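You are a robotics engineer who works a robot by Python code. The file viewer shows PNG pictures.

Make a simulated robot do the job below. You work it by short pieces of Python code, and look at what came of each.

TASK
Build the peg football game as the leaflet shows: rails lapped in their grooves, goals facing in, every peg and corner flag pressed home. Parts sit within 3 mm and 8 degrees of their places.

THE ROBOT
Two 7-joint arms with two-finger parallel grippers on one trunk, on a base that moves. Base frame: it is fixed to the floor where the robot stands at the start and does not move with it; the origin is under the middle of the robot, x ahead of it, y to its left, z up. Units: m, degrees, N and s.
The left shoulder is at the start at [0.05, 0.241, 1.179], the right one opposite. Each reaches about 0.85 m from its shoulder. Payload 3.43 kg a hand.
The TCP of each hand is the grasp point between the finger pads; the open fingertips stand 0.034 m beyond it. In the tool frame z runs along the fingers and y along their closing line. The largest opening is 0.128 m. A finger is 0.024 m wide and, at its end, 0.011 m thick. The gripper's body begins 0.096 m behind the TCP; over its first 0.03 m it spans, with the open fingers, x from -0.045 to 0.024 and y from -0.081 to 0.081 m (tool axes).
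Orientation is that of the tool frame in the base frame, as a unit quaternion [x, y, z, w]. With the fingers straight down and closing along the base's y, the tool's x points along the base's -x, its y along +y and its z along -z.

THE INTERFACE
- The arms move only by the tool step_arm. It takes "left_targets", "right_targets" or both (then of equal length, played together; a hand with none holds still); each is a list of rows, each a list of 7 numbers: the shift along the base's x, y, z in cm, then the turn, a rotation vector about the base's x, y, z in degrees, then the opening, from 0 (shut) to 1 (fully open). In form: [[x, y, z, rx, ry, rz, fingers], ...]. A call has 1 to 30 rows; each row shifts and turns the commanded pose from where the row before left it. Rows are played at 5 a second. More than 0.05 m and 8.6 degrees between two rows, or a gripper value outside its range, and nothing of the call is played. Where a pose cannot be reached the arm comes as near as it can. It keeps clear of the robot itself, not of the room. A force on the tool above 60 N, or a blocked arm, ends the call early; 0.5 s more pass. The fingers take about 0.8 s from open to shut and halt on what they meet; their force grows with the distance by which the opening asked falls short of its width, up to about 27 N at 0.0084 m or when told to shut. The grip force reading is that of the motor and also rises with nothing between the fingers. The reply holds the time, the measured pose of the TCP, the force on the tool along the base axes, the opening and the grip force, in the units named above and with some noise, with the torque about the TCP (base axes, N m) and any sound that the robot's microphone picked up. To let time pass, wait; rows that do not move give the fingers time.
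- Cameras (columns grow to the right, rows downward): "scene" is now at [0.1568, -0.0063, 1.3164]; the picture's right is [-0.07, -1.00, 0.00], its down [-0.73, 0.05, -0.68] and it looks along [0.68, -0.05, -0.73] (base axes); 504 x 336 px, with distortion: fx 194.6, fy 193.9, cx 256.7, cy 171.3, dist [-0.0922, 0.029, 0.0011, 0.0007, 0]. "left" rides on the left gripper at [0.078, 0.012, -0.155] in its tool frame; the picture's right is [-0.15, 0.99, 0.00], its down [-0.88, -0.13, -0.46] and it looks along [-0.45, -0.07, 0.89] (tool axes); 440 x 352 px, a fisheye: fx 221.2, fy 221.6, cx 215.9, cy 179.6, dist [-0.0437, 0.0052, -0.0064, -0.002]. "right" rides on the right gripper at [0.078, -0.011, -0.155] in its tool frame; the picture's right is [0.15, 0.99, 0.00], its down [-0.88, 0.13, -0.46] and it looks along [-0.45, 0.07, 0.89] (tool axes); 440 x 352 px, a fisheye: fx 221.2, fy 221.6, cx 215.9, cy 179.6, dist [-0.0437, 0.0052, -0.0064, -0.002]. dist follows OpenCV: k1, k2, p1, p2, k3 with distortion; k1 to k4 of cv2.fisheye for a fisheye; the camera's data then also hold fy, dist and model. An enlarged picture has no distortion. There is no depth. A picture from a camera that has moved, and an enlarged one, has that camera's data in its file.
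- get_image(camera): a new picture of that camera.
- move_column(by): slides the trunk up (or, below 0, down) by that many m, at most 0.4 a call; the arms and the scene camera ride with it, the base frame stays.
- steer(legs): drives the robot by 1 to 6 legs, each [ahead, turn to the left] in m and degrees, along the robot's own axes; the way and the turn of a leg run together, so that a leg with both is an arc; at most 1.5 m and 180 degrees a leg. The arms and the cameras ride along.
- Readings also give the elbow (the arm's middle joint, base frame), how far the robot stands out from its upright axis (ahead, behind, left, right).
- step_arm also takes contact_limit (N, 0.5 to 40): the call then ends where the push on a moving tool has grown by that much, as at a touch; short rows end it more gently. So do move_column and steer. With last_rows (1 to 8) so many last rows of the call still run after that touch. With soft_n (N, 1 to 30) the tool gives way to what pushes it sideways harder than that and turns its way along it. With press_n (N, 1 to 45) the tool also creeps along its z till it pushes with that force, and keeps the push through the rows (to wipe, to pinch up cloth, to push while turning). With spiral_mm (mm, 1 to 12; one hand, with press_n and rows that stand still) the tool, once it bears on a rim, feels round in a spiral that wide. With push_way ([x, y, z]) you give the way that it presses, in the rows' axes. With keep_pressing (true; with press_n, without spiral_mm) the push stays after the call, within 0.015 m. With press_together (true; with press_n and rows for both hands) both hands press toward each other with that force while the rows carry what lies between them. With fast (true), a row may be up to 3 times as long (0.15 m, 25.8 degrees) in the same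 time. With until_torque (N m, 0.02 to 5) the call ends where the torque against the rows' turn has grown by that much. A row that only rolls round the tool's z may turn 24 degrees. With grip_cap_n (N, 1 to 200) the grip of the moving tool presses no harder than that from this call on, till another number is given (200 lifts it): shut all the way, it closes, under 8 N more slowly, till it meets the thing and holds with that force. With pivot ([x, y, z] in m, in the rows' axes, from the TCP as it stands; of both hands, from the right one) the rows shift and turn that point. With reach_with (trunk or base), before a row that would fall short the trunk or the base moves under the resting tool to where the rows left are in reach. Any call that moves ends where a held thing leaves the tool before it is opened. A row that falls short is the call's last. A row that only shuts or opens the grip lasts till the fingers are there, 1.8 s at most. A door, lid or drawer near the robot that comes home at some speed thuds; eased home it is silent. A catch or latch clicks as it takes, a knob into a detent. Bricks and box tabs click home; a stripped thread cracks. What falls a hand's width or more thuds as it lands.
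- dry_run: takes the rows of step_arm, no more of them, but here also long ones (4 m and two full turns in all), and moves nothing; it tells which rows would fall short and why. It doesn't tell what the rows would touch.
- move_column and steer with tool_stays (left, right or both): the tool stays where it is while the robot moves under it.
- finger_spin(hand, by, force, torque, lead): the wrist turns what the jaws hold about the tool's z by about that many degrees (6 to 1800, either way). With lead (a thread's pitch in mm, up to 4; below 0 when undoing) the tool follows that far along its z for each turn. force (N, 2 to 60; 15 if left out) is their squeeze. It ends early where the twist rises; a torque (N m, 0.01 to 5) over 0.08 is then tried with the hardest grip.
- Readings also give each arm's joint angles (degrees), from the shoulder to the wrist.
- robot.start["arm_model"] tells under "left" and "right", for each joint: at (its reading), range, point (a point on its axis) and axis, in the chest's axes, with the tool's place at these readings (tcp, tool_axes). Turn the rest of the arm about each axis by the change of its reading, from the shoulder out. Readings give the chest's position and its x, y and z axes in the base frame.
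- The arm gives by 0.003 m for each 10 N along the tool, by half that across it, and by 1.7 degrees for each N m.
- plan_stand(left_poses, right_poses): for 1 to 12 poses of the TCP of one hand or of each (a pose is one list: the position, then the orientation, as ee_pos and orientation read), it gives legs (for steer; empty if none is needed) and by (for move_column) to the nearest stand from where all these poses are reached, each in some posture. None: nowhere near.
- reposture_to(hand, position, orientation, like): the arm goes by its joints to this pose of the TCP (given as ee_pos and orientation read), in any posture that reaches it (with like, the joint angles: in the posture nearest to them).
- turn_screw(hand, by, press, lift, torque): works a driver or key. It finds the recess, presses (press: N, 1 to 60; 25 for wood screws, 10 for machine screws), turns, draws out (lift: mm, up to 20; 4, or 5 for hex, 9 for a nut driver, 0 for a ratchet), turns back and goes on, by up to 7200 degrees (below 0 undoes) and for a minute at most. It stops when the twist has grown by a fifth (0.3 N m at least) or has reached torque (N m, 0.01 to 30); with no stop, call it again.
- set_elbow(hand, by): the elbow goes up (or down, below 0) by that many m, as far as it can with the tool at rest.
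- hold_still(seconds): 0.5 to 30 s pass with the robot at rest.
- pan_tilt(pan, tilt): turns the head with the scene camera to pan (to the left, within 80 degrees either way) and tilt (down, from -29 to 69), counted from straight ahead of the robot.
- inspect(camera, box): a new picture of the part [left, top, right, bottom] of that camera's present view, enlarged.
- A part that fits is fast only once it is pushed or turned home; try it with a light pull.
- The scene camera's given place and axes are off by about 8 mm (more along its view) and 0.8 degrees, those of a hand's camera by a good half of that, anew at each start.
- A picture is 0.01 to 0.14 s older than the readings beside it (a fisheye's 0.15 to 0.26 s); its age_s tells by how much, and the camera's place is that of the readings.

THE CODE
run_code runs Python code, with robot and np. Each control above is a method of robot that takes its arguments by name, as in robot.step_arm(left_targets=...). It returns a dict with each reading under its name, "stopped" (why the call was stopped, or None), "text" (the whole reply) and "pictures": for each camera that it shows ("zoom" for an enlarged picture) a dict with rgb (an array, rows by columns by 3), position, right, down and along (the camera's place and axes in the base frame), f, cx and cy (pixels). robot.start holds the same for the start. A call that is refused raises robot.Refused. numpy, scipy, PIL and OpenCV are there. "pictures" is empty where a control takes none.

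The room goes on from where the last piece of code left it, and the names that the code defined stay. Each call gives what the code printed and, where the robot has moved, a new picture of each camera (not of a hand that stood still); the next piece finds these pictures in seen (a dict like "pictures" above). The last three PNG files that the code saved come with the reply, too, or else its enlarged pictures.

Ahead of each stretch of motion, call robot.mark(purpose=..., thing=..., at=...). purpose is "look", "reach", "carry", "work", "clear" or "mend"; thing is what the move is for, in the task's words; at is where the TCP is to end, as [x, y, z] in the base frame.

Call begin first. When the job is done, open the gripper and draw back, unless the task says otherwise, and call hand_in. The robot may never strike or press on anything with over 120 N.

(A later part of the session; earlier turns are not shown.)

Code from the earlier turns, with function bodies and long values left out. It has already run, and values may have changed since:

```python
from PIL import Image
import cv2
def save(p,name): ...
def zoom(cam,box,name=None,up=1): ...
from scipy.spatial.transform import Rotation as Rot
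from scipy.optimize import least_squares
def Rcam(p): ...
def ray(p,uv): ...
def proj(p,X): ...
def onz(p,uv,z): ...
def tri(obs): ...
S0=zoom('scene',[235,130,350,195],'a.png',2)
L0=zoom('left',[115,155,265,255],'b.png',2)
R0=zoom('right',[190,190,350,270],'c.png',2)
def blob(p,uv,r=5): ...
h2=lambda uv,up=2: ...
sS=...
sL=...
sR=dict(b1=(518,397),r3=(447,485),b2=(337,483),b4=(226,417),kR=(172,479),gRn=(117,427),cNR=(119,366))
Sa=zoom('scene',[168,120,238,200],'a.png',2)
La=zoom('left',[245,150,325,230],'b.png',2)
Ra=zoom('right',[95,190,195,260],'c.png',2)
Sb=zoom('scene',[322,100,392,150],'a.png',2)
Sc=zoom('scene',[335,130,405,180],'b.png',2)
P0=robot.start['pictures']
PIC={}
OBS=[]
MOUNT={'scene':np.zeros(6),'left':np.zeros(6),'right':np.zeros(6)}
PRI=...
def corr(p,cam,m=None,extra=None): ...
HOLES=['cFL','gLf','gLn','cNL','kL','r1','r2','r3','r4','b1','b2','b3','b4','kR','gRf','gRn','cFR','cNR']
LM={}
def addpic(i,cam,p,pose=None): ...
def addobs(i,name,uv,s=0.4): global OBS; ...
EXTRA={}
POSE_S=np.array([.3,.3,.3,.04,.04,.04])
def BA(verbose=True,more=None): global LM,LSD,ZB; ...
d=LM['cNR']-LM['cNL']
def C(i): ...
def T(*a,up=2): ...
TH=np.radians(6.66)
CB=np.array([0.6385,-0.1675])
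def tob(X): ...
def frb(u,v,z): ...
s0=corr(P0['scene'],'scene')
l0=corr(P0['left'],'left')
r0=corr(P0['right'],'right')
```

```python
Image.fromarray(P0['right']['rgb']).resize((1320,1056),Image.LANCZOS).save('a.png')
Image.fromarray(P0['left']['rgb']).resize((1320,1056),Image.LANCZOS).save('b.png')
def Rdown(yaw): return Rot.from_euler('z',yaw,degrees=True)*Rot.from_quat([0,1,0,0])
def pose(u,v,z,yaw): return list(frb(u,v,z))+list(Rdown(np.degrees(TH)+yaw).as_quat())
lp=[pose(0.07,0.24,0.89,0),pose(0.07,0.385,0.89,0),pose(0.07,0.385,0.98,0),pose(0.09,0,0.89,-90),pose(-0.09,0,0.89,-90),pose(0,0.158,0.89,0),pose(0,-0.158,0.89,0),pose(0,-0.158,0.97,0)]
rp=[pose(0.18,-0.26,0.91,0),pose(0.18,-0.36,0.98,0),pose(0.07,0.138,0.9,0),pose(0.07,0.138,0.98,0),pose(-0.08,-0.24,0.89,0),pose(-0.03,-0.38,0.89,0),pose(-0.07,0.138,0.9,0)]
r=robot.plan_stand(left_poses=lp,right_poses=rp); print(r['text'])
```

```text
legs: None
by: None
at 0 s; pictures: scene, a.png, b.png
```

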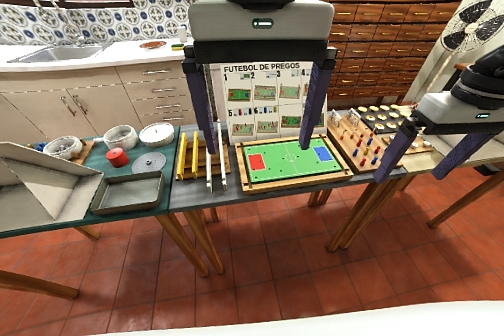

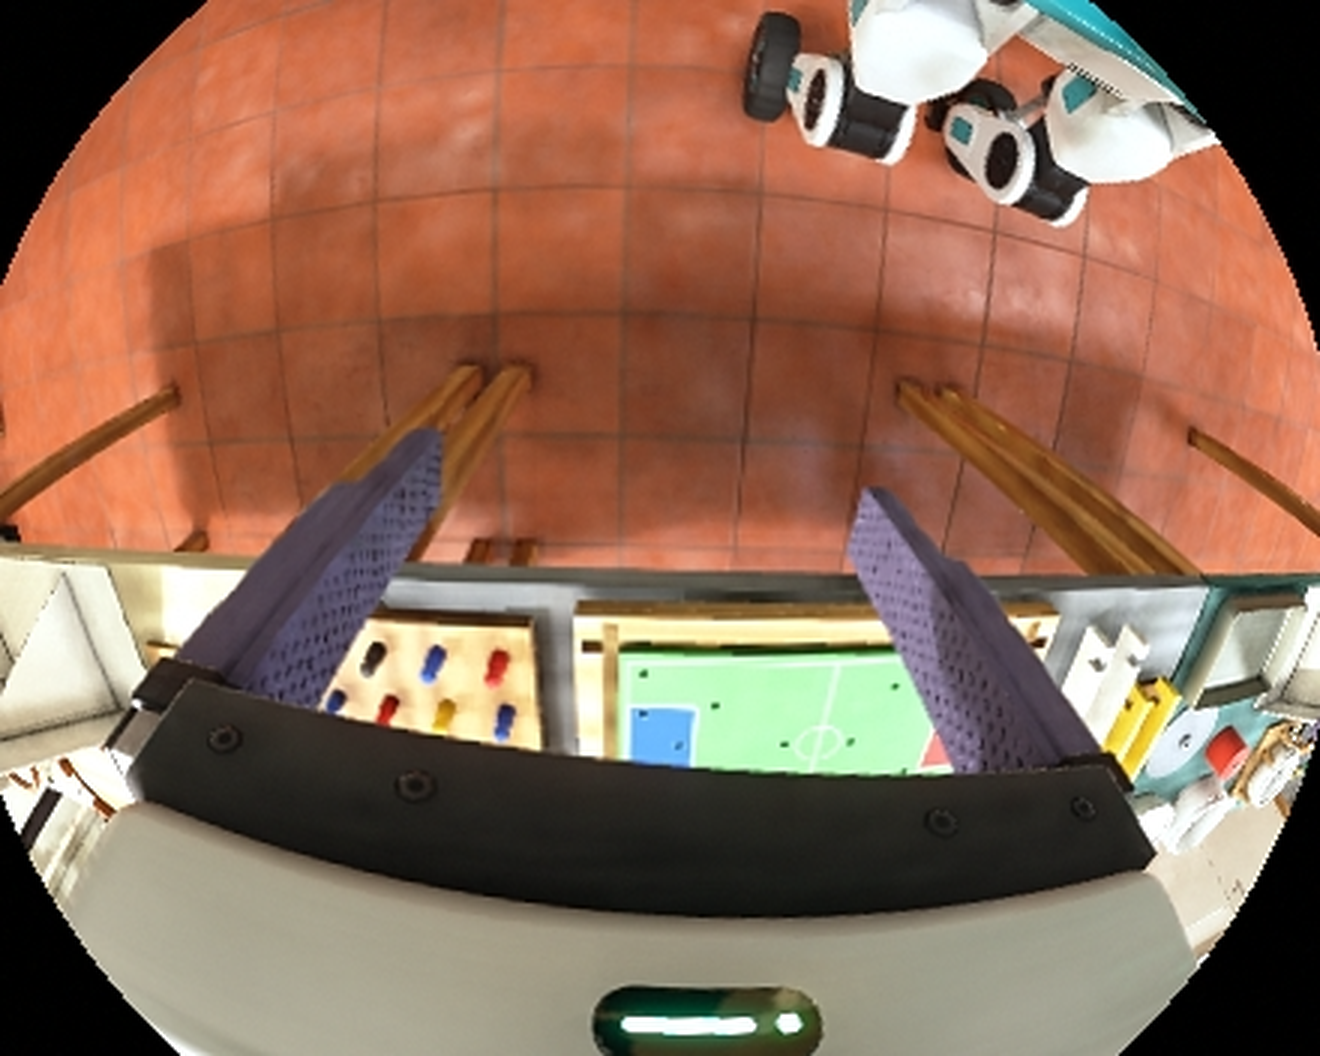

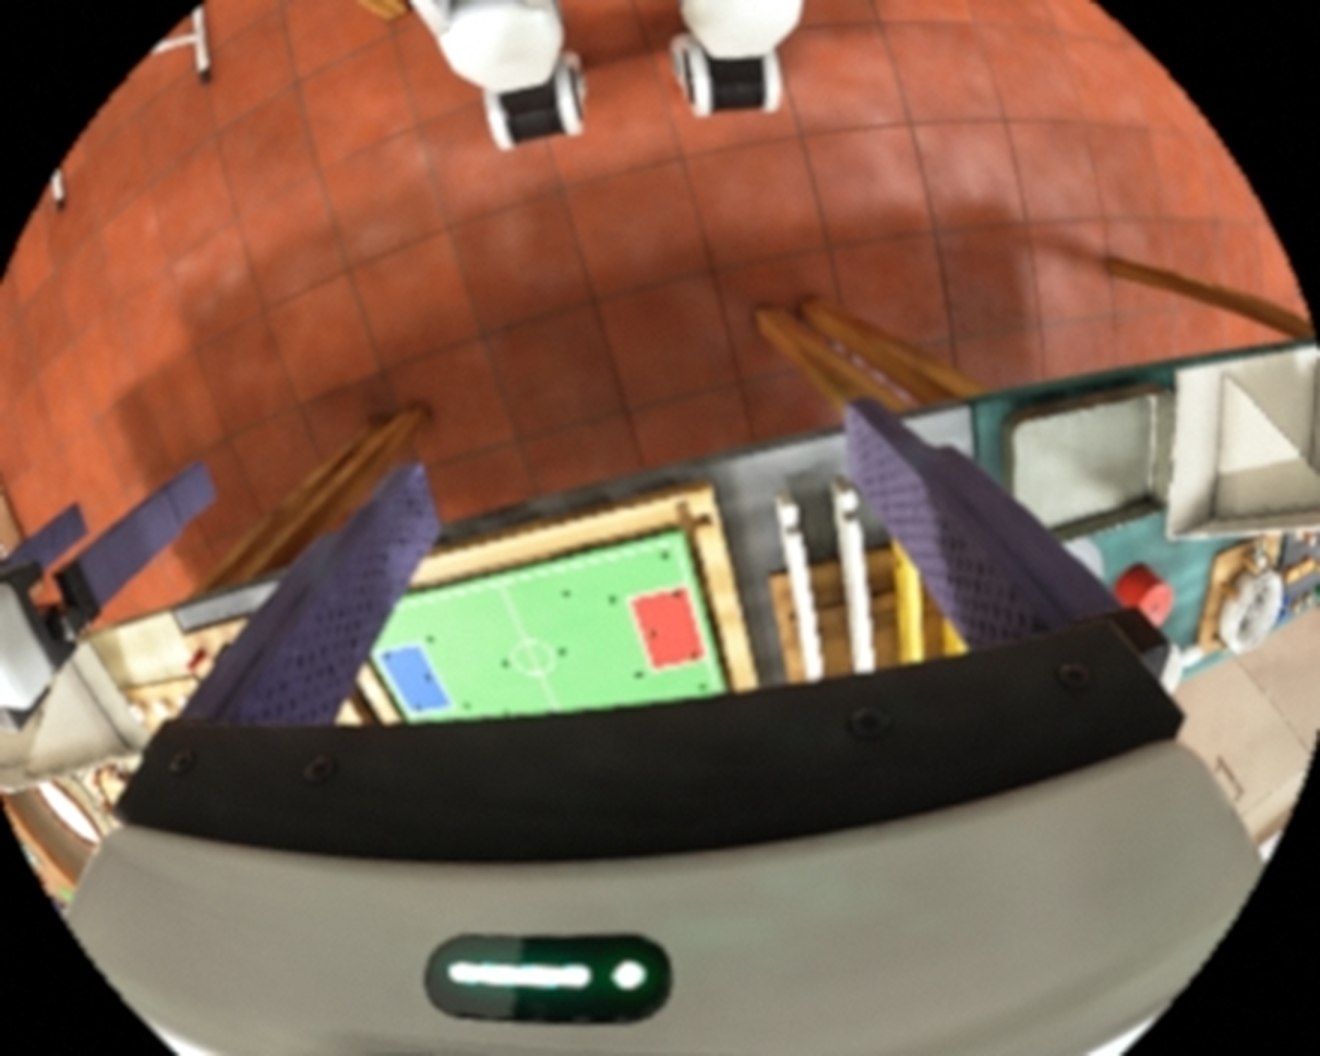

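```python
AM=robot.start['arm_model']
def fk(hand,q,full=False):
    m=AM[hand]; R=np.eye(3); t=np.zeros(3); pts=[]; axs=[]
    for i in range(7):
        a=np.array(m['axis'][i]); a=a/np.linalg.norm(a); p=np.array(m['point'][i])
        pts.append(R@p+t); axs.append(R@a)
        Ri=Rot.from_rotvec(a*np.radians(q[i]-m['at'][i])).as_matrix()
        t=R@(p-Ri@p)+t; R=R@Ri
    X=R@np.array(m['tcp'])+t; Rt=R@np.array(m['tool_axes']).T
    return (X,Rt,np.array(pts),np.array(axs)) if full else (X,Rt)
def ik(hand,X,Rt,q0,it=80):
    rg=np.array(AM[hand]['range']); q=np.array(q0,float); mid=rg.mean(1); hr=(rg[:,1]-rg[:,0])/2
    for _ in range(it):
        x,R,P,A=fk(hand,q,True)
        e=np.r_[X-x,0.3*Rot.from_matrix(Rt@R.T).as_rotvec()]
        J=np.r_[np.cross(A,x-P).T,0.3*A.T]
        Ji=J.T@np.linalg.inv(J@J.T+1e-4*np.eye(6))
        g=-((q-mid)/hr)**5*0.15
        dq=Ji@e+(np.eye(7)-Ji@J)@g; dq*=min(1,0.25/max(np.abs(dq).max(),1e-9))
        q=np.clip(q+np.degrees(dq),rg[:,0]+1,rg[:,1]-1)
    return q,np.linalg.norm(e)
def test(stand,hand,poses,q0,zc=1.178):
    su,sv,sh=stand; c=frb(su,sv,zc); Rc=Rot.from_euler('z',np.degrees(TH)+sh,degrees=True).as_matrix(); q=q0
    for p in poses:
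        q,e=ik(hand,Rc.T@(np.array(p[:3])-c),Rc.T@Rot.from_quat(p[3:]).as_matrix(),q)
        print(hand,tob(p[:3]).round(3),q.round(0),'err %.4f'%e,fk(hand,q,True)[2][3].round(2))
for st in ((-0.40,0.0,0),):
    test(st,'left',lp,AM['left']['at']); test(st,'right',rp,AM['right']['at'])
for a,b in ((lp,None),(None,rp),(lp[:6],None),(None,rp[:2]),(None,rp[2:])):
    kw={}
    if a: kw['left_poses']=a
    if b: kw['right_poses']=b
    r=robot.plan_stand(**kw); print(r['text'].replace('\n',' | '))
```

```text
left [0.07 0.24 0.89] [  88.   49.  -97.  100.  -93.   82. -128.] err 0.0000 [ 0.27  0.46 -0.01]
left [0.07  0.385 0.89 ] [  84.   65.  -92.   94.  -93.   83. -151.] err 0.0000 [ 0.2   0.51 -0.02]
left [0.07  0.385 0.98 ] [  98.   65.  -94.   94.  -86.   93. -151.] err 0.0000 [0.2  0.51 0.02]
left [0.09 0.   0.89] [  89.    9.  -98.   76.  -89.   82. -171.] err 0.1628 [ 0.36  0.27 -0.01]
left [-0.09 -0.    0.89] [  95.   12. -104.  116.  -91.   76. -167.] err 0.0001 [0.36 0.29 0.02]
left [0.    0.158 0.89 ] [  90.   42. -100.  115.  -94.   81. -107.] err 0.0000 [ 0.29  0.43 -0.  ]
left [-0.    -0.158  0.89 ] [ 88. -16. -98.  66. -89.  82. -97.] err 0.0001 [ 0.34  0.13 -0.01]
left [-0.    -0.158  0.97 ] [100. -16. -97.  67. -77.  85. -98.] err 0.0001 [0.34 0.14 0.05]
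right [ 0.18 -0.26  0.91] [ -65.  146.   46.   69.  -59.   66. -153.] err 0.0821 [ 0.3 -0.4  0.1]
right [ 0.18 -0.36  0.98] [ -65.  144.   47.   62.  -59.   77. -166.] err 0.0016 [ 0.29 -0.41  0.1 ]
right [0.07  0.138 0.9  ] [-65. 146.  65.  89. -72.  62. -94.] err 0.3787 [ 0.3  -0.4   0.11]
right [0.07  0.138 0.98 ] [-65. 146.  71.  86. -66.  70. -97.] err 0.3544 [ 0.3  -0.4   0.11]
right [-0.08 -0.24  0.89] [ -49.  133.   30.  134.  -88.   52. -108.] err 0.0000 [ 0.23 -0.46  0.13]
right [-0.03 -0.38  0.89] [ -37.  117.   14.  117.  -81.   58. -144.] err 0.0000 [ 0.15 -0.52  0.1 ]
right [-0.07   0.138  0.9  ] [-65. 146.  69. 110. -80.  60. -70.] err 0.3431 [ 0.3  -0.4   0.11]
legs: [[0.0, -36.9], [0.375, 0.0], [0.0, 36.9]] | by: 0.0
legs: [[0.0, -18.4], [0.2372, 0.0], [0.0, 48.4]] | by: 0.0
legs: [[0.0, -45.0], [0.3182, 0.0], [0.0, 45.0]] | by: 0.0
legs: [[0.0, -21.8], [0.4039, 0.0], [0.0, 21.8]] | by: 0.0
legs: [[0.225, 0.0]] | by: 0.0
at 0 s; pictures: scene
```

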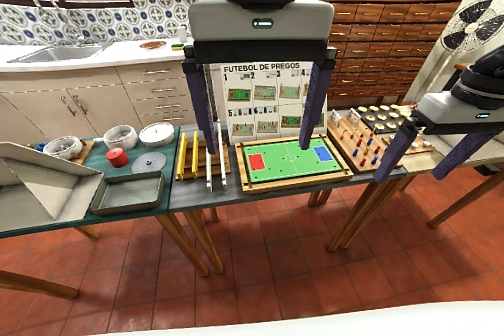

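```python
rng=np.random.default_rng(0)
def sols(stand,hand,p,n=40,zc=1.178):
    su,sv,sh=stand; c=frb(su,sv,zc); Rc=Rot.from_euler('z',np.degrees(TH)+sh,degrees=True).as_matrix(); out=[]
    rg=np.array(AM[hand]['range'])
    for _ in range(n):
        q,e=ik(hand,Rc.T@(np.array(p[:3])-c),Rc.T@Rot.from_quat(p[3:]).as_matrix(),rng.uniform(rg[:,0],rg[:,1]),120)
        if e<1e-3 and not any(np.abs(q-o).max()<25 for o in out): out.append(q)
    return out
st=(-0.38,0,0)
for q in sols(st,'right',pose(-0.03,-0.3,0.92,0)): print(q.round(0),fk('right',q,True)[2][3].round(2))
```

```text
[  80.   73.  -84.  127.  -94.   89. -126.] [ 0.16 -0.53 -0.02]
[ -39.  124.   24.  127.  -80.   59. -127.] [ 0.18 -0.49  0.13]
[ 76.  73. -80. 127.  85. -90.  54.] [ 0.16 -0.53 -0.02]
[-39. 124.  24. 127. 100. -59.  53.] [ 0.18 -0.49  0.13]
at 0 s; pictures: none, as the robot has not moved
```

```python
lp=[pose(0.07,0.24,0.89,0),pose(0.07,0.385,0.89,0),pose(0.07,0.385,0.98,0),pose(0.09,0,0.89,90),pose(-0.09,0,0.89,90),pose(0,0.158,0.89,0),pose(0,-0.158,0.89,0),pose(0,-0.158,0.97,0)]
rp=[pose(0.18,-0.26,0.91,0),pose(0.18,-0.36,0.98,0),pose(0.07,0.138,0.9,0),pose(0.07,0.138,0.98,0),pose(-0.08,-0.24,0.89,0),pose(-0.03,-0.38,0.89,0),pose(-0.07,0.138,0.9,0),pose(-0.07,0.138,0.9,-90),pose(0,0.138,0.9,-180),pose(0,-0.138,0.9,0),pose(0,-0.138,0.9,-90),pose(0,-0.138,0.9,-180),pose(0.18,-0.26,0.91,-180)]
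for st in ((-0.37,0.0,0),(-0.37,0.03,0)):
    test(st,'left',lp,AM['left']['at']); test(st,'right',rp,[80,73,-84,127,-94,89,-126]);print()
print(tob([0,0,0]))
```

```text
left [0.07 0.24 0.89] [  88.   52.  -97.  107.  -94.   82. -124.] err 0.0000 [ 0.26  0.47 -0.01]
left [0.07  0.385 0.89 ] [  82.   70.  -90.  101.  -94.   84. -148.] err 0.0000 [ 0.18  0.52 -0.02]
left [0.07  0.385 0.98 ] [  97.   70.  -92.  101.  -87.   94. -148.] err 0.0000 [0.17 0.53 0.02]
left [0.09 0.   0.89] [  91.   10. -100.   84.  -88.   80.  -16.] err 0.0000 [0.36 0.28 0.  ]
left [-0.09 -0.    0.89] [  94.   11. -104.  121.  -93.   77.   19.] err 0.0000 [0.36 0.28 0.02]
left [0.    0.158 0.89 ] [  90.   44. -100.  121.  -96.   81. -103.] err 0.0000 [ 0.29  0.44 -0.  ]
left [-0.    -0.158  0.89 ] [ 89. -16. -99.  73. -89.  82. -91.] err 0.0001 [ 0.34  0.14 -0.01]
left [-0.    -0.158  0.97 ] [101. -15. -97.  74. -77.  84. -92.] err 0.0001 [0.34 0.14 0.06]
right [ 0.18 -0.26  0.91] [  90.   40.  -96.   77.  -89.   84. -143.] err 0.0000 [ 0.3  -0.42 -0.  ]
right [ 0.18 -0.36  0.98] [  98.   49.  -96.   73.  -85.   91. -156.] err 0.0001 [ 0.27 -0.46  0.03]
right [0.07  0.138 0.9  ] [  89.  -14.  -98.   61.  -87.   83. -105.] err 0.0001 [ 0.35 -0.15 -0.01]
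right [0.07  0.138 0.98 ] [ 100.  -14.  -97.   61.  -77.   87. -105.] err 0.0001 [ 0.34 -0.15  0.05]
right [-0.08 -0.24  0.89] [  81.   68.  -94.  140. -101.   85. -107.] err 0.0001 [ 0.19 -0.52 -0.02]
right [-0.03 -0.38  0.89] [  69.   85.  -79.  123.  -97.   83. -142.] err 0.0000 [ 0.09 -0.55 -0.01]
right [-0.07   0.138  0.9  ] [  93.  -13. -100.   91.  -88.   80.  -77.] err 0.0000 [ 0.35 -0.15  0.01]
right [-0.07   0.138  0.9  ] [  93.  -13. -100.   91.  -87.   80.   13.] err 0.0000 [ 0.35 -0.15  0.01]
right [0.    0.138 0.9  ] [ 91. -12. -99.  78. -87.  81.  90.] err 0.0000 [ 0.35 -0.16  0.  ]
right [-0.    -0.138  0.9  ] [  92.   40. -101.  120.  -93.   81. -100.] err 0.0000 [ 0.3  -0.43  0.  ]
right [-0.    -0.138  0.9  ] [  92.   40. -100.  120.  -94.   82.  -10.] err 0.0000 [ 0.3  -0.43  0.  ]
right [-0.    -0.138  0.9  ] [  91.   40. -100.  120.  -94.   82.   80.] err 0.0000 [ 0.3  -0.43  0.  ]
right [ 0.18 -0.26  0.91] [ 91.  40. -97.  77. -88.  84.  37.] err 0.0000 [ 0.3  -0.42  0.  ]

left [0.07 0.24 0.89] [  89.   48.  -98.  107.  -94.   82. -120.] err 0.0000 [ 0.27  0.46 -0.01]
left [0.07  0.385 0.89 ] [  84.   67.  -91.  103.  -94.   83. -143.] err 0.0000 [ 0.19  0.52 -0.02]
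left [0.07  0.385 0.98 ] [  98.   67.  -94.  104.  -86.   93. -143.] err 0.0000 [0.19 0.52 0.02]
left [0.09 0.   0.89] [  90.    5. -100.   80.  -88.   80.  -16.] err 0.0000 [ 0.36  0.25 -0.  ]
left [-0.09 -0.    0.89] [  94.    5. -103.  116.  -92.   76.   20.] err 0.0000 [0.36 0.25 0.02]
left [0.    0.158 0.89 ] [  91.   38. -101.  119.  -95.   80.  -99.] err 0.0000 [ 0.31  0.42 -0.  ]
left [-0.    -0.158  0.89 ] [ 87. -22. -97.  64. -90.  83. -94.] err 0.0001 [ 0.33  0.11 -0.02]
left [-0.    -0.158  0.97 ] [100. -22. -96.  65. -77.  85. -95.] err 0.0001 [0.33 0.11 0.05]
right [ 0.18 -0.26  0.91] [  90.   43.  -96.   77.  -89.   84. -146.] err 0.0000 [ 0.29 -0.44 -0.  ]
right [ 0.18 -0.36  0.98] [  98.   51.  -96.   70.  -85.   92. -161.] err 0.0001 [ 0.26 -0.47  0.03]
right [0.07  0.138 0.9  ] [  90.   -8.  -99.   69.  -87.   82. -103.] err 0.0000 [ 0.35 -0.18 -0.  ]
right [0.07  0.138 0.98 ] [ 101.   -8.  -98.   69.  -76.   85. -104.] err 0.0000 [ 0.35 -0.18  0.06]
right [-0.08 -0.24  0.89] [  78.   74.  -90.  140. -101.   85. -114.] err 0.0000 [ 0.15 -0.53 -0.02]
right [-0.03 -0.38  0.89] [  64.   88.  -74.  120.  -96.   82. -148.] err 0.0000 [ 0.08 -0.55 -0.01]
right [-0.07   0.138  0.9  ] [  94.   -7. -100.   98.  -88.   79.  -75.] err 0.0000 [ 0.35 -0.18  0.02]
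right [-0.07   0.138  0.9  ] [  94.   -7. -101.   98.  -88.   78.   15.] err 0.0000 [ 0.35 -0.18  0.02]
right [0.    0.138 0.9  ] [  93.   -6. -100.   85.  -87.   80.   91.] err 0.0000 [ 0.36 -0.19  0.01]
right [-0.    -0.138  0.9  ] [  91.   46. -100.  122.  -94.   82. -104.] err 0.0000 [ 0.28 -0.45  0.  ]
right [-0.    -0.138  0.9  ] [ 90.  46. -99. 122. -94.  83. -14.] err 0.0000 [ 0.28 -0.45 -0.  ]
right [-0.    -0.138  0.9  ] [ 90.  46. -99. 122. -94.  83.  76.] err 0.0000 [ 0.28 -0.45 -0.  ]
right [ 0.18 -0.26  0.91] [ 90.  43. -96.  77. -88.  84.  34.] err 0.0000 [ 0.29 -0.44 -0.  ]

[-0.6148  0.2404  0.    ]
at 0 s; pictures: none, as the robot has not moved
```

```python
tg=frb(-0.375,0.01,0); a=np.degrees(np.arctan2(tg[1],tg[0])); d=np.hypot(tg[0],tg[1])
robot.mark(purpose='reach',thing='the stand in front of the peg football board',at=list(frb(0,-0.016,1.166)))
r=robot.steer(legs=[[0,float(a)],[float(d),0],[0,float(6.66-a)]]); print(r['text'])
```

```text
time_s: 6.1
left_ee_pos: [0.6391, -0.1831, 1.1662]
left_orientation: [-0.058, 0.998, 0.0, 0.0]
left_wrist_force: [0.6, -0.4, 0.5]
left_wrist_torque: [0.0, 0.0, -0.01]
left_opening: 0.1281
left_finger_force: 0.1
left_joint angles: [118.5, 7.6, -82.1, 85.9, -62.0, 102.4, -96.5]
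left_elbow: [0.5552, 0.0965, 1.3287]
right_ee_pos: [0.6791, -0.4994, 1.0644]
right_orientation: [-0.058, 0.998, 0.001, -0.001]
right_wrist_force: [0.2, -0.2, -0.6]
right_wrist_torque: [0.02, -0.02, -0.01]
right_opening: 0.1278
right_finger_force: 0.1
right_joint angles: [-17.0, 123.6, 23.6, 114.9, -59.4, 79.8, -145.9]
right_elbow: [0.4433, -0.6811, 1.3429]
trunk travel left (down, up): [-0.35, 0.051]
robot x, y, heading: [0.2694, -0.2005, 6.6]
stands out: [0.423, 0.28, 0.32, 0.57]
chest position: [0.2671, -0.2032, 1.1788]
chest axes: [[0.9932, 0.1161, 0.0001], [-0.1161, 0.9932, 0.0002], [0.0, -0.0002, 1.0]]
head pan, tilt: [-4.2, 46.8]
at 6 s; pictures: scene, right, left
```

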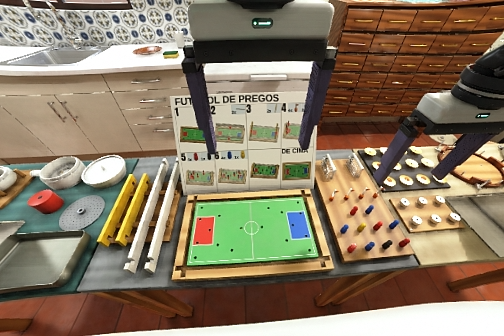

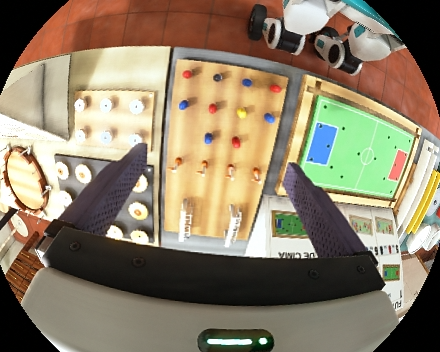

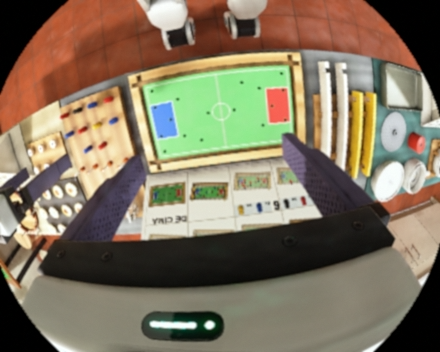

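```python
ST=r
z=zoom('scene',[262,98,322,142],'a.png',2)
z=zoom('scene',[268,146,322,184],'b.png',2)
z=zoom('scene',[236,150,290,186],'c.png',2)
```

```text
at 6 s; pictures: a.png, b.png, c.png
```

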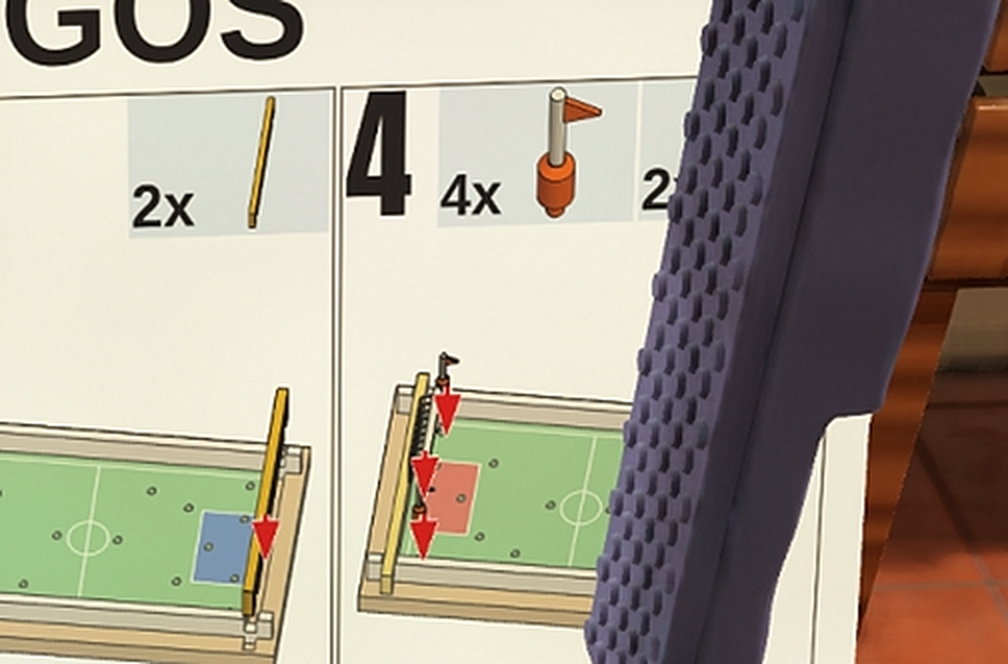

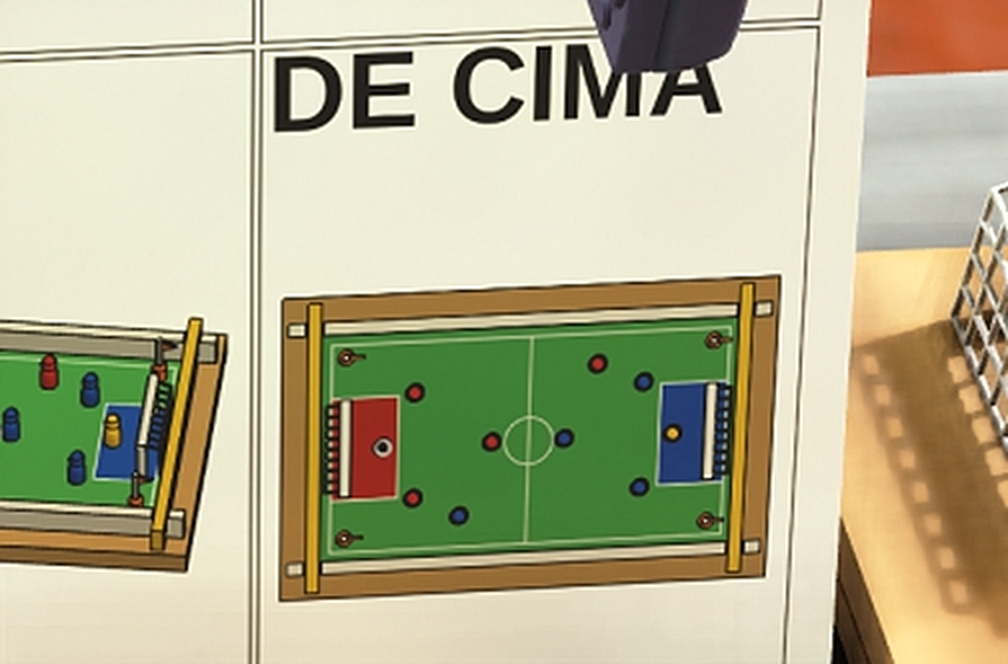

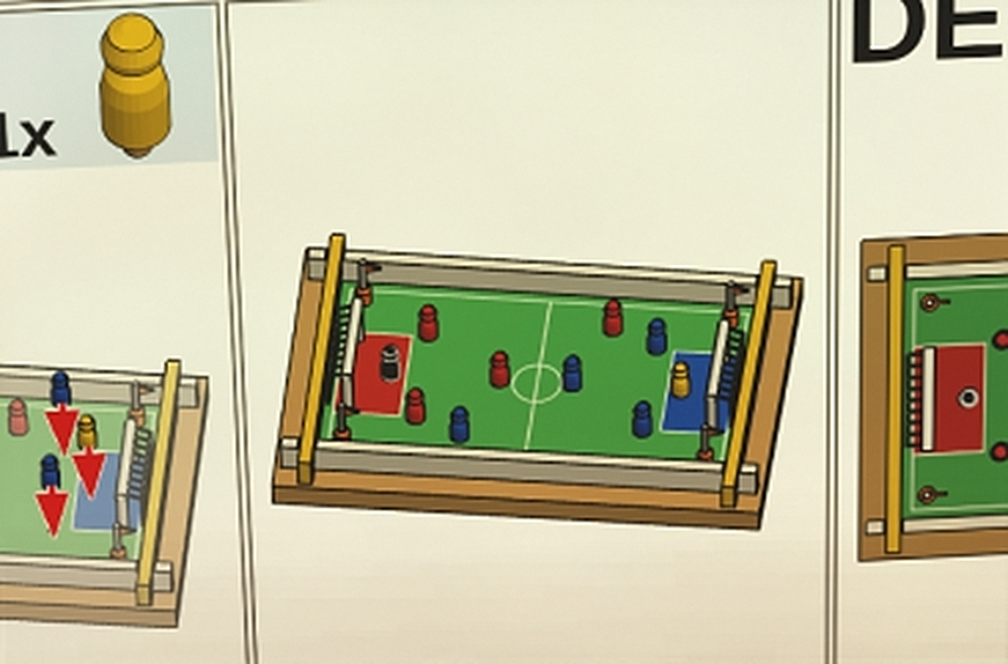

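```python
LM.setdefault('r4',frb(0.0568,-0.051,ZB))
def autoholes(i,names=None,s=0.25,tol=6,show=None,rad=0.0034):
    q=C(i); p=PIC[i][1]; H,W=p['rgb'].shape[:2]; got={}
    for k in (names or HOLES):
        uv=proj(q,LM[k])[0]; rp=np.linalg.norm(proj(q,LM[k]+q['right']*rad)[0]-uv); r=int(rp*1.5+2)
        if not(r+2<uv[0]<W-r-2 and r+2<uv[1]<H-r-2): continue
        c=blob(p,uv,r+2); 
        if not np.all(np.isfinite(c)): continue
        c=blob(p,c,r); g=p['rgb'].astype(float).max(2); u,v=int(round(c[0])),int(round(c[1]))
        if not(r<u<W-r-1 and r<v<H-r-1): continue
        ring=np.r_[g[v-r,u-r:u+r+1],g[v+r,u-r:u+r+1],g[v-r:v+r+1,u-r],g[v-r:v+r+1,u+r]]
        if g[v,u]<0.5*np.median(ring) and ring.min()>0.7*np.median(ring) and np.linalg.norm(c-uv)<tol: addobs(i,k,c,s); got[k]=(c-uv).round(1)
    return got
def draw(i,name,up=2,pts=None):
    p=PIC[i][1]; im=np.array(Image.fromarray(p['rgb']).resize((p['rgb'].shape[1]*up,p['rgb'].shape[0]*up),Image.LANCZOS))
    for o in OBS:
        if o[0]==i: c=((o[2]+0.5)*up-0.5); cv2.circle(im,(int(round(c[0])),int(round(c[1]))),2,(255,0,255),-1)
    if pts is not None:
        for c in (proj(C(i),pts)+0.5)*up-0.5: cv2.drawMarker(im,(int(round(c[0])),int(round(c[1]))),(255,0,0),cv2.MARKER_CROSS,7,1)
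    Image.fromarray(im).save(name)
addpic('S1','scene',zoom('scene',[168,185,338,285]),'S1')
addpic('L1','left',zoom('left',[125,45,310,180]),'L1')
addpic('R1','right',zoom('right',[290,70,425,210]),'R1')
for i,n in (('S1','a.png'),('L1','b.png'),('R1','c.png')):
    print(i,autoholes(i,tol=10)); draw(i,n)
BA()
```

```text
S1 {'cFL': array([ 6.7, -4.8]), 'gLf': array([ 6.9, -5.1]), 'gLn': array([ 7.7, -6.2]), 'kL': array([ 7. , -5.5]), 'r1': array([ 6.4, -4.9]), 'r2': array([ 7.2, -6.1]), 'r3': array([ 6.4, -5.4]), 'r4': array([ 5.4, -4.4]), 'b1': array([ 7. , -6.3]), 'b2': array([ 5.8, -5.2]), 'b3': array([ 5.2, -4.7]), 'b4': array([ 5.5, -5.7]), 'kR': array([ 5.2, -5.1]), 'gRf': array([ 4.8, -4.7]), 'gRn': array([ 5.1, -5.5]), 'cFR': array([ 4.7, -4.4]), 'cNR': array([ 5.3, -5.9])}
L1 {'gLf': array([-4.7,  5.4]), 'gLn': array([-5.1,  6.2]), 'cNL': array([-5.4,  6.7]), 'kL': array([-4.8,  5.7]), 'r1': array([-4.5,  5.3]), 'r2': array([-5. ,  6.1]), 'r3': array([-4.3,  5.5]), 'r4': array([-3.8,  4.8]), 'b1': array([-4.7,  6.3]), 'b2': array([-4.1,  5.4]), 'b3': array([-3.6,  4.9]), 'b4': array([-3.7,  5.7]), 'kR': array([-3.5,  5.3]), 'gRf': array([-3.3,  4.8]), 'gRn': array([-3.4,  5.5]), 'cFR': array([-3.3,  4.6]), 'cNR': array([-3.3,  5.8])}
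R1 {'kL': array([-4.4,  1.5]), 'r1': array([-4.2,  1.5]), 'r2': array([-4.5,  1.5]), 'r3': array([-4.5,  1.5]), 'r4': array([-4.5,  1.3]), 'b1': array([-4.7,  1.6]), 'b2': array([-4.7,  1.5]), 'b3': array([-4.5,  1.3]), 'b4': array([-4.8,  1.5]), 'kR': array([-4.5,  1.5]), 'gRf': array([-4.6,  1.6]), 'gRn': array([-4.9,  1.3]), 'cNR': array([-5. ,  1.5])}
scene [  1.7    2.83 -21.3   -0.27   0.3   -0.02] +- [2.48 2.73 3.51 0.11 0.1  0.08]
left [ 1.9   4.45  3.98 -0.38 -0.03  0.27] +- [2.35 2.53 3.51 0.12 0.11 0.09]
right [-1.32 -1.53  0.52  0.02 -0.26  0.43] +- [2.55 2.69 3.55 0.16 0.1  0.1 ]
S0 16 rms 0.07 worst gLf 0.16 [-0.03  0.03 -0.03 -0.01 -0.    0.  ]
L0 15 rms 0.05 worst gLn 0.08 [ 0.16  0.03  0.01 -0.01  0.03  0.  ]
R0 7 rms 0.12 worst gRn 0.19 [-0.29 -0.12  0.01  0.02 -0.04  0.02]
S1 17 rms 0.06 worst cNR 0.10 [ 0.03 -0.02  0.02  0.    0.01 -0.  ]
L1 17 rms 0.07 worst gLf 0.13 [-0.15 -0.    0.    0.   -0.03 -0.  ]
R1 13 rms 0.18 worst gRn 0.37 [ 0.28  0.11 -0.01 -0.01  0.04 -0.01]
ZB 0.8468774447484556 sd [2.6689 2.2474 3.3152]
at 6 s; pictures: a.png, b.png, c.png
```

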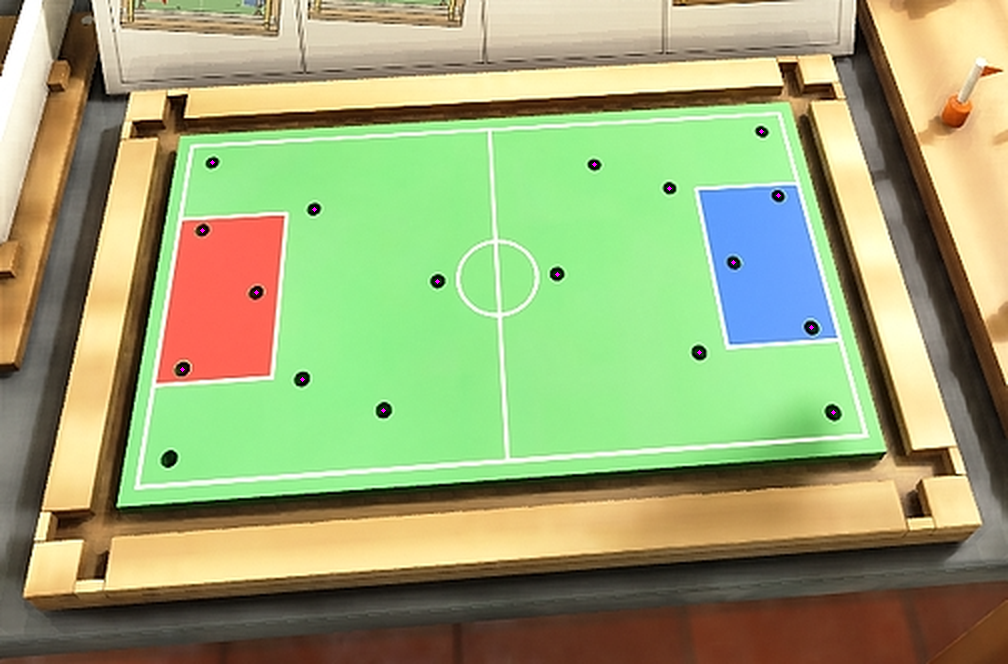

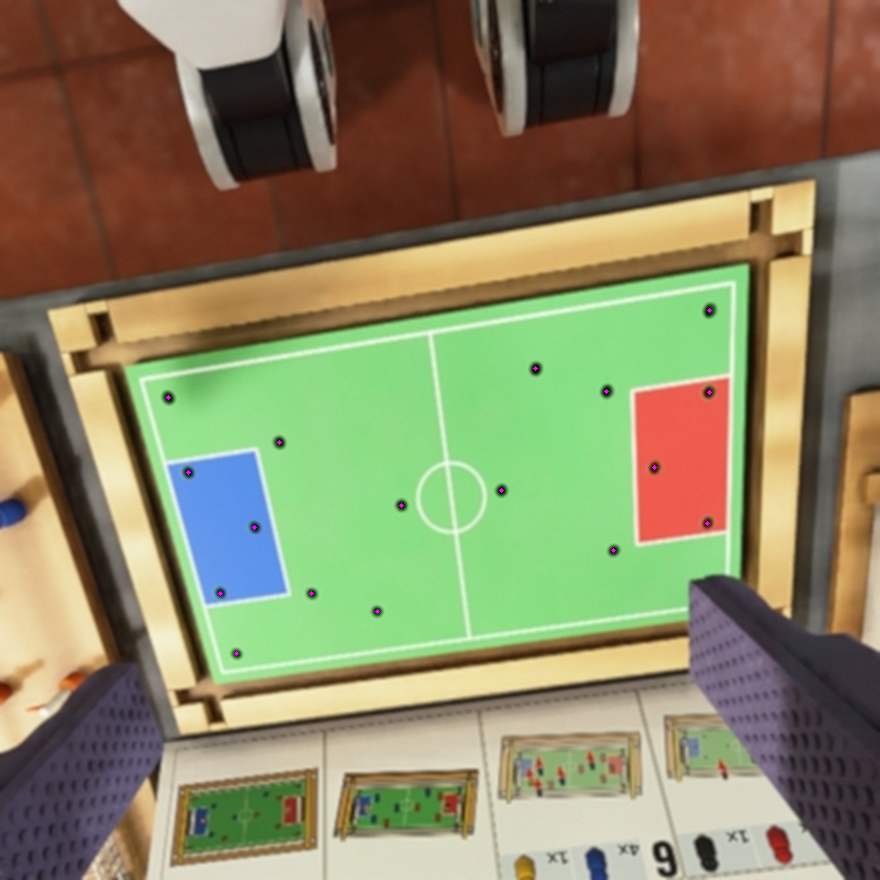

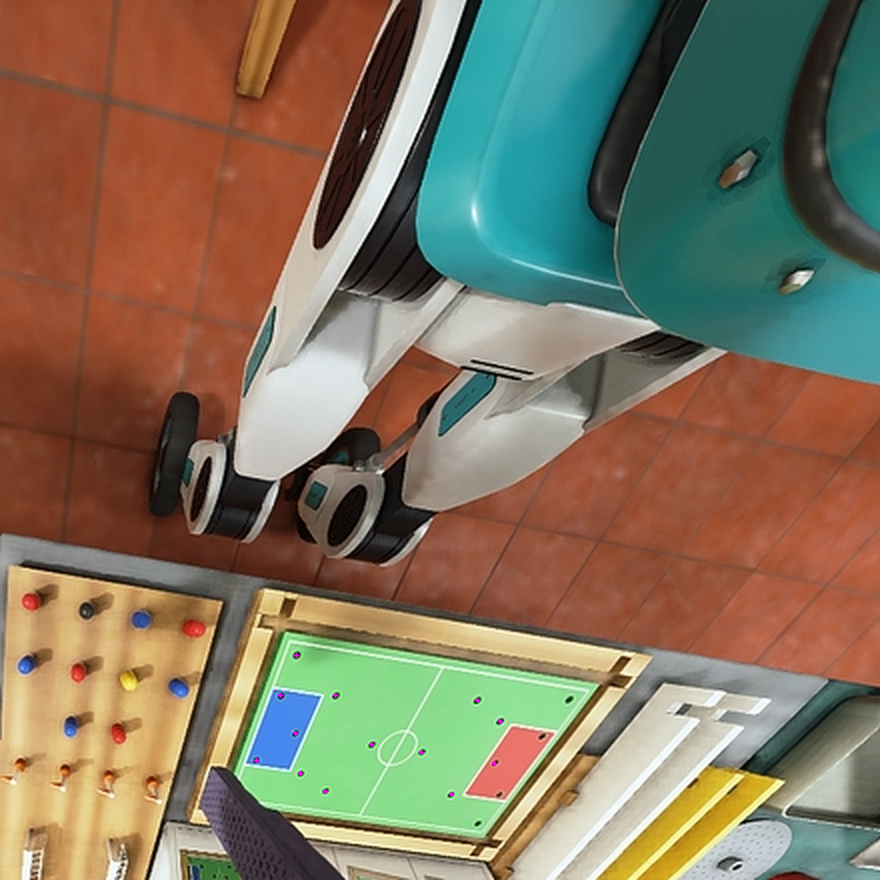

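```python
def refit_board():
    global TH,CB
    P=np.array([LM[k][:2] for k in ('cFL','cNL','cFR','cNR','gLf','gLn','gRf','gRn','kL','kR')]); CB=P.mean(0)
    d=(LM['cNR']-LM['cNL']+LM['cFR']-LM['cFL']); TH=np.arctan2(d[0],-d[1])
    print('CB',CB,'TH',np.degrees(TH),'ZB',ZB)
refit_board()
for k in HOLES: print(k,(tob(LM[k])*1000).round(1),end='; ')
def zat(cam,X,half,i,pose):
    p=robot.get_image(camera=cam)['pictures'][cam] if half is None else CUR[cam]
    uv=proj(corr(p,cam),X)[0]; hh=half*(2/3 if cam=='scene' else 1); H,W=p['rgb'].shape[:2]
    b=[max(uv[0]-half,0),max(uv[1]-hh,0),min(uv[0]+half,W),min(uv[1]+hh,H)]
    z=zoom(cam,[int(round(x)) for x in b]); addpic(i,cam,z,pose); return z
def ortho(i,u0,u1,v0,v1,z,res=0.1,grid=5,name=None):
    # picture up = +u, left = +v ; mm
    q=C(i); us=np.arange(u1,u0,-res); vs=np.arange(v1,v0,-res); U,V=np.meshgrid(us,vs,indexing='ij')
    X=np.c_[CB[0]+(U.ravel()*np.cos(TH)-V.ravel()*np.sin(TH))/1000,CB[1]+(U.ravel()*np.sin(TH)+V.ravel()*np.cos(TH))/1000,np.full(U.size,z)]
    uv=proj(q,X).astype(np.float32).reshape(U.shape+(2,))
    im=cv2.remap(PIC[i][1]['rgb'],uv[...,0],uv[...,1],cv2.INTER_CUBIC)
    if grid:
        ov=im.copy()
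        for u in np.arange(np.ceil(u0/grid)*grid,u1,grid):
            y=int(round((u1-u)/res)); cv2.line(ov,(0,y),(im.shape[1],y),(0,0,255),1)
        for v in np.arange(np.ceil(v0/grid)*grid,v1,grid):
            x=int(round((v1-v)/res)); cv2.line(ov,(x,0),(x,im.shape[0]),(0,0,255),1)
        im=cv2.addWeighted(im,0.7,ov,0.3,0)
        for u in np.arange(np.ceil(u0/grid/2)*grid*2,u1,grid*2): cv2.putText(im,'%g'%u,(2,int((u1-u)/res)-2),0,0.4,(255,0,255),1)
        for v in np.arange(np.ceil(v0/grid/2)*grid*2,v1,grid*2): cv2.putText(im,'%g'%v,(int((v1-v)/res)+2,12),0,0.4,(255,0,255),1)
    if name: Image.fromarray(im).save(name)
    return im
CUR=dict(seen) if 'scene' in seen else None
CUR={c:robot.get_image(camera=c)['pictures'][c] for c in ('scene','left','right')}
ims=[]
for n,(u,v) in dict(FL=(90,160),FR=(90,-160),NL=(-90,160),NR=(-90,-160)).items():
    zat('scene',frb(u/1000,v/1000,ZB),40,'S1'+n,'S1')
    ims.append(ortho('S1'+n,u-35,u+35,v-35,v+35,ZB,0.125))
Image.fromarray(np.vstack([np.hstack(ims[:2]),np.hstack(ims[2:])])).save('a.png')
```

```text
CB [ 0.6484 -0.1706] TH 6.2746247867233595 ZB 0.8468774447484556
cFL [ 72.2 141.4 846.9]; gLf [ 34.2 141.3 846.9]; gLn [-34.1 141.3 846.9]; cNL [-72.3 141.2 846.9]; kL [  0.  112.3 846.9]; r1 [ 42.1  88.2 846.9]; r2 [-42.2  88.2 846.9]; r3 [ -0.   28.1 846.9]; r4 [ 58.2 -52.2 846.9]; b1 [-58.2  52.1 846.9]; b2 [ -0.  -28.  846.9]; b3 [ 42.1 -88.2 846.9]; b4 [-42.1 -88.2 846.9]; kR [   0.  -112.3  846.9]; gRf [  34.2 -141.4  846.9]; gRn [ -34.2 -141.3  846.9]; cFR [  72.2 -141.3  846.9]; cNR [ -72.2 -141.2  846.9];
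at 6 s; pictures: a.png
```

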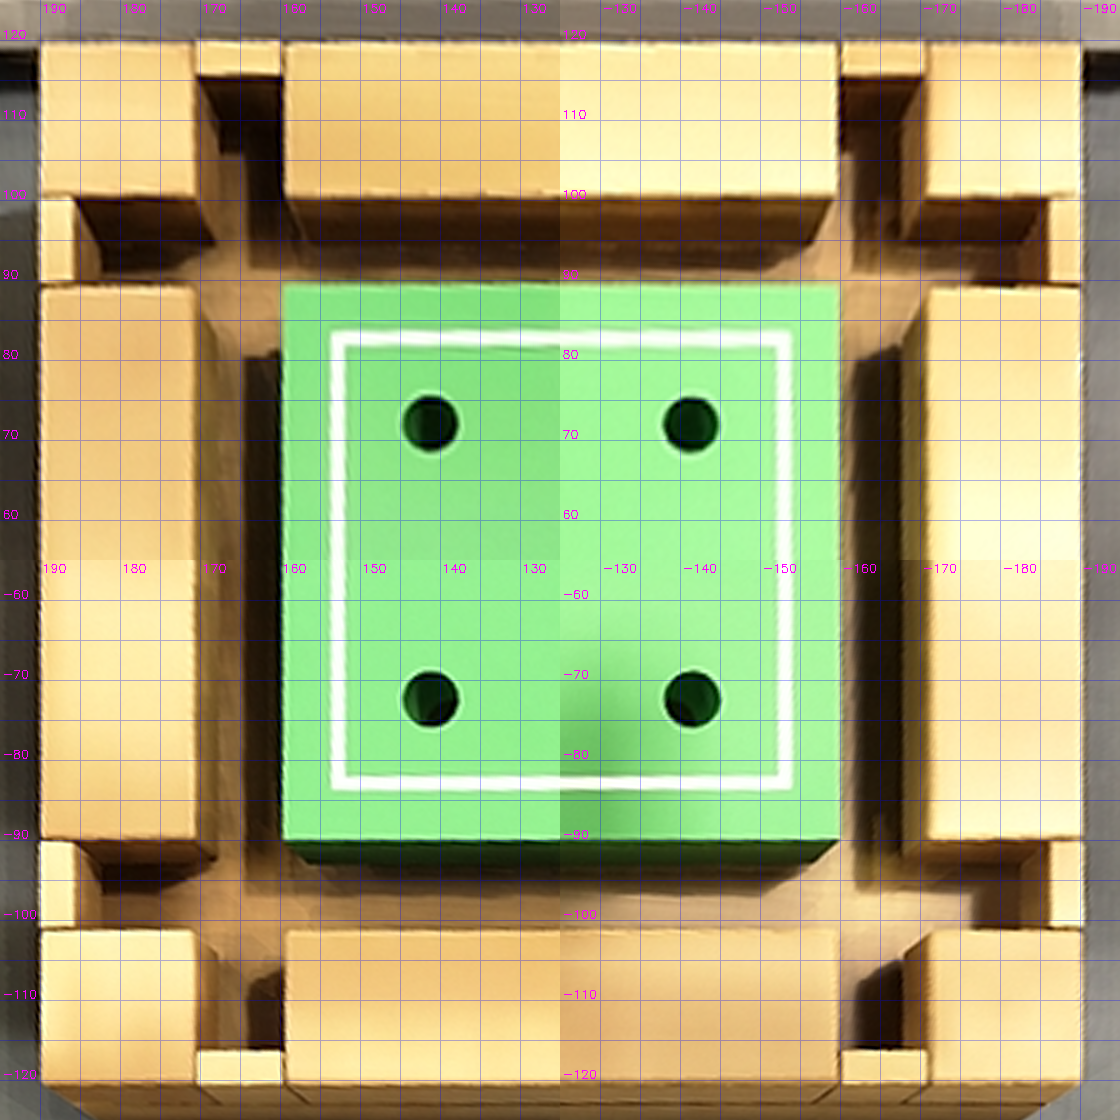

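```python
for nm,(u,v) in dict(Wn=(-0.08,0.27),Wf=(0.24,0.27),Yn=(-0.02,0.365),Yf=(0.17,0.365)).items():
    zat('scene',frb(u,v,0.86),40,'S1'+nm,'S1')
    zat('left',frb(u,v,0.86),36,'L1'+nm,'L1')
def sheet(ids,name,up=1.5,cols=2):
    ims=[np.array(Image.fromarray(PIC[i][1]['rgb']).resize((int(PIC[i][1]['rgb'].shape[1]*up),int(PIC[i][1]['rgb'].shape[0]*up)),Image.LANCZOS)) for i in ids]
    while len(ims)%cols: ims.append(ims[0]*0)
    Image.fromarray(np.vstack([np.hstack(ims[k:k+cols]) for k in range(0,len(ims),cols)])).save(name)
sheet(['S1Wn','S1Wf','S1Yn','S1Yf'],'a.png'); sheet(['L1Wn','L1Wf','L1Yn','L1Yf'],'b.png',1.25)
```

```text
at 6 s; pictures: a.png, b.png
```

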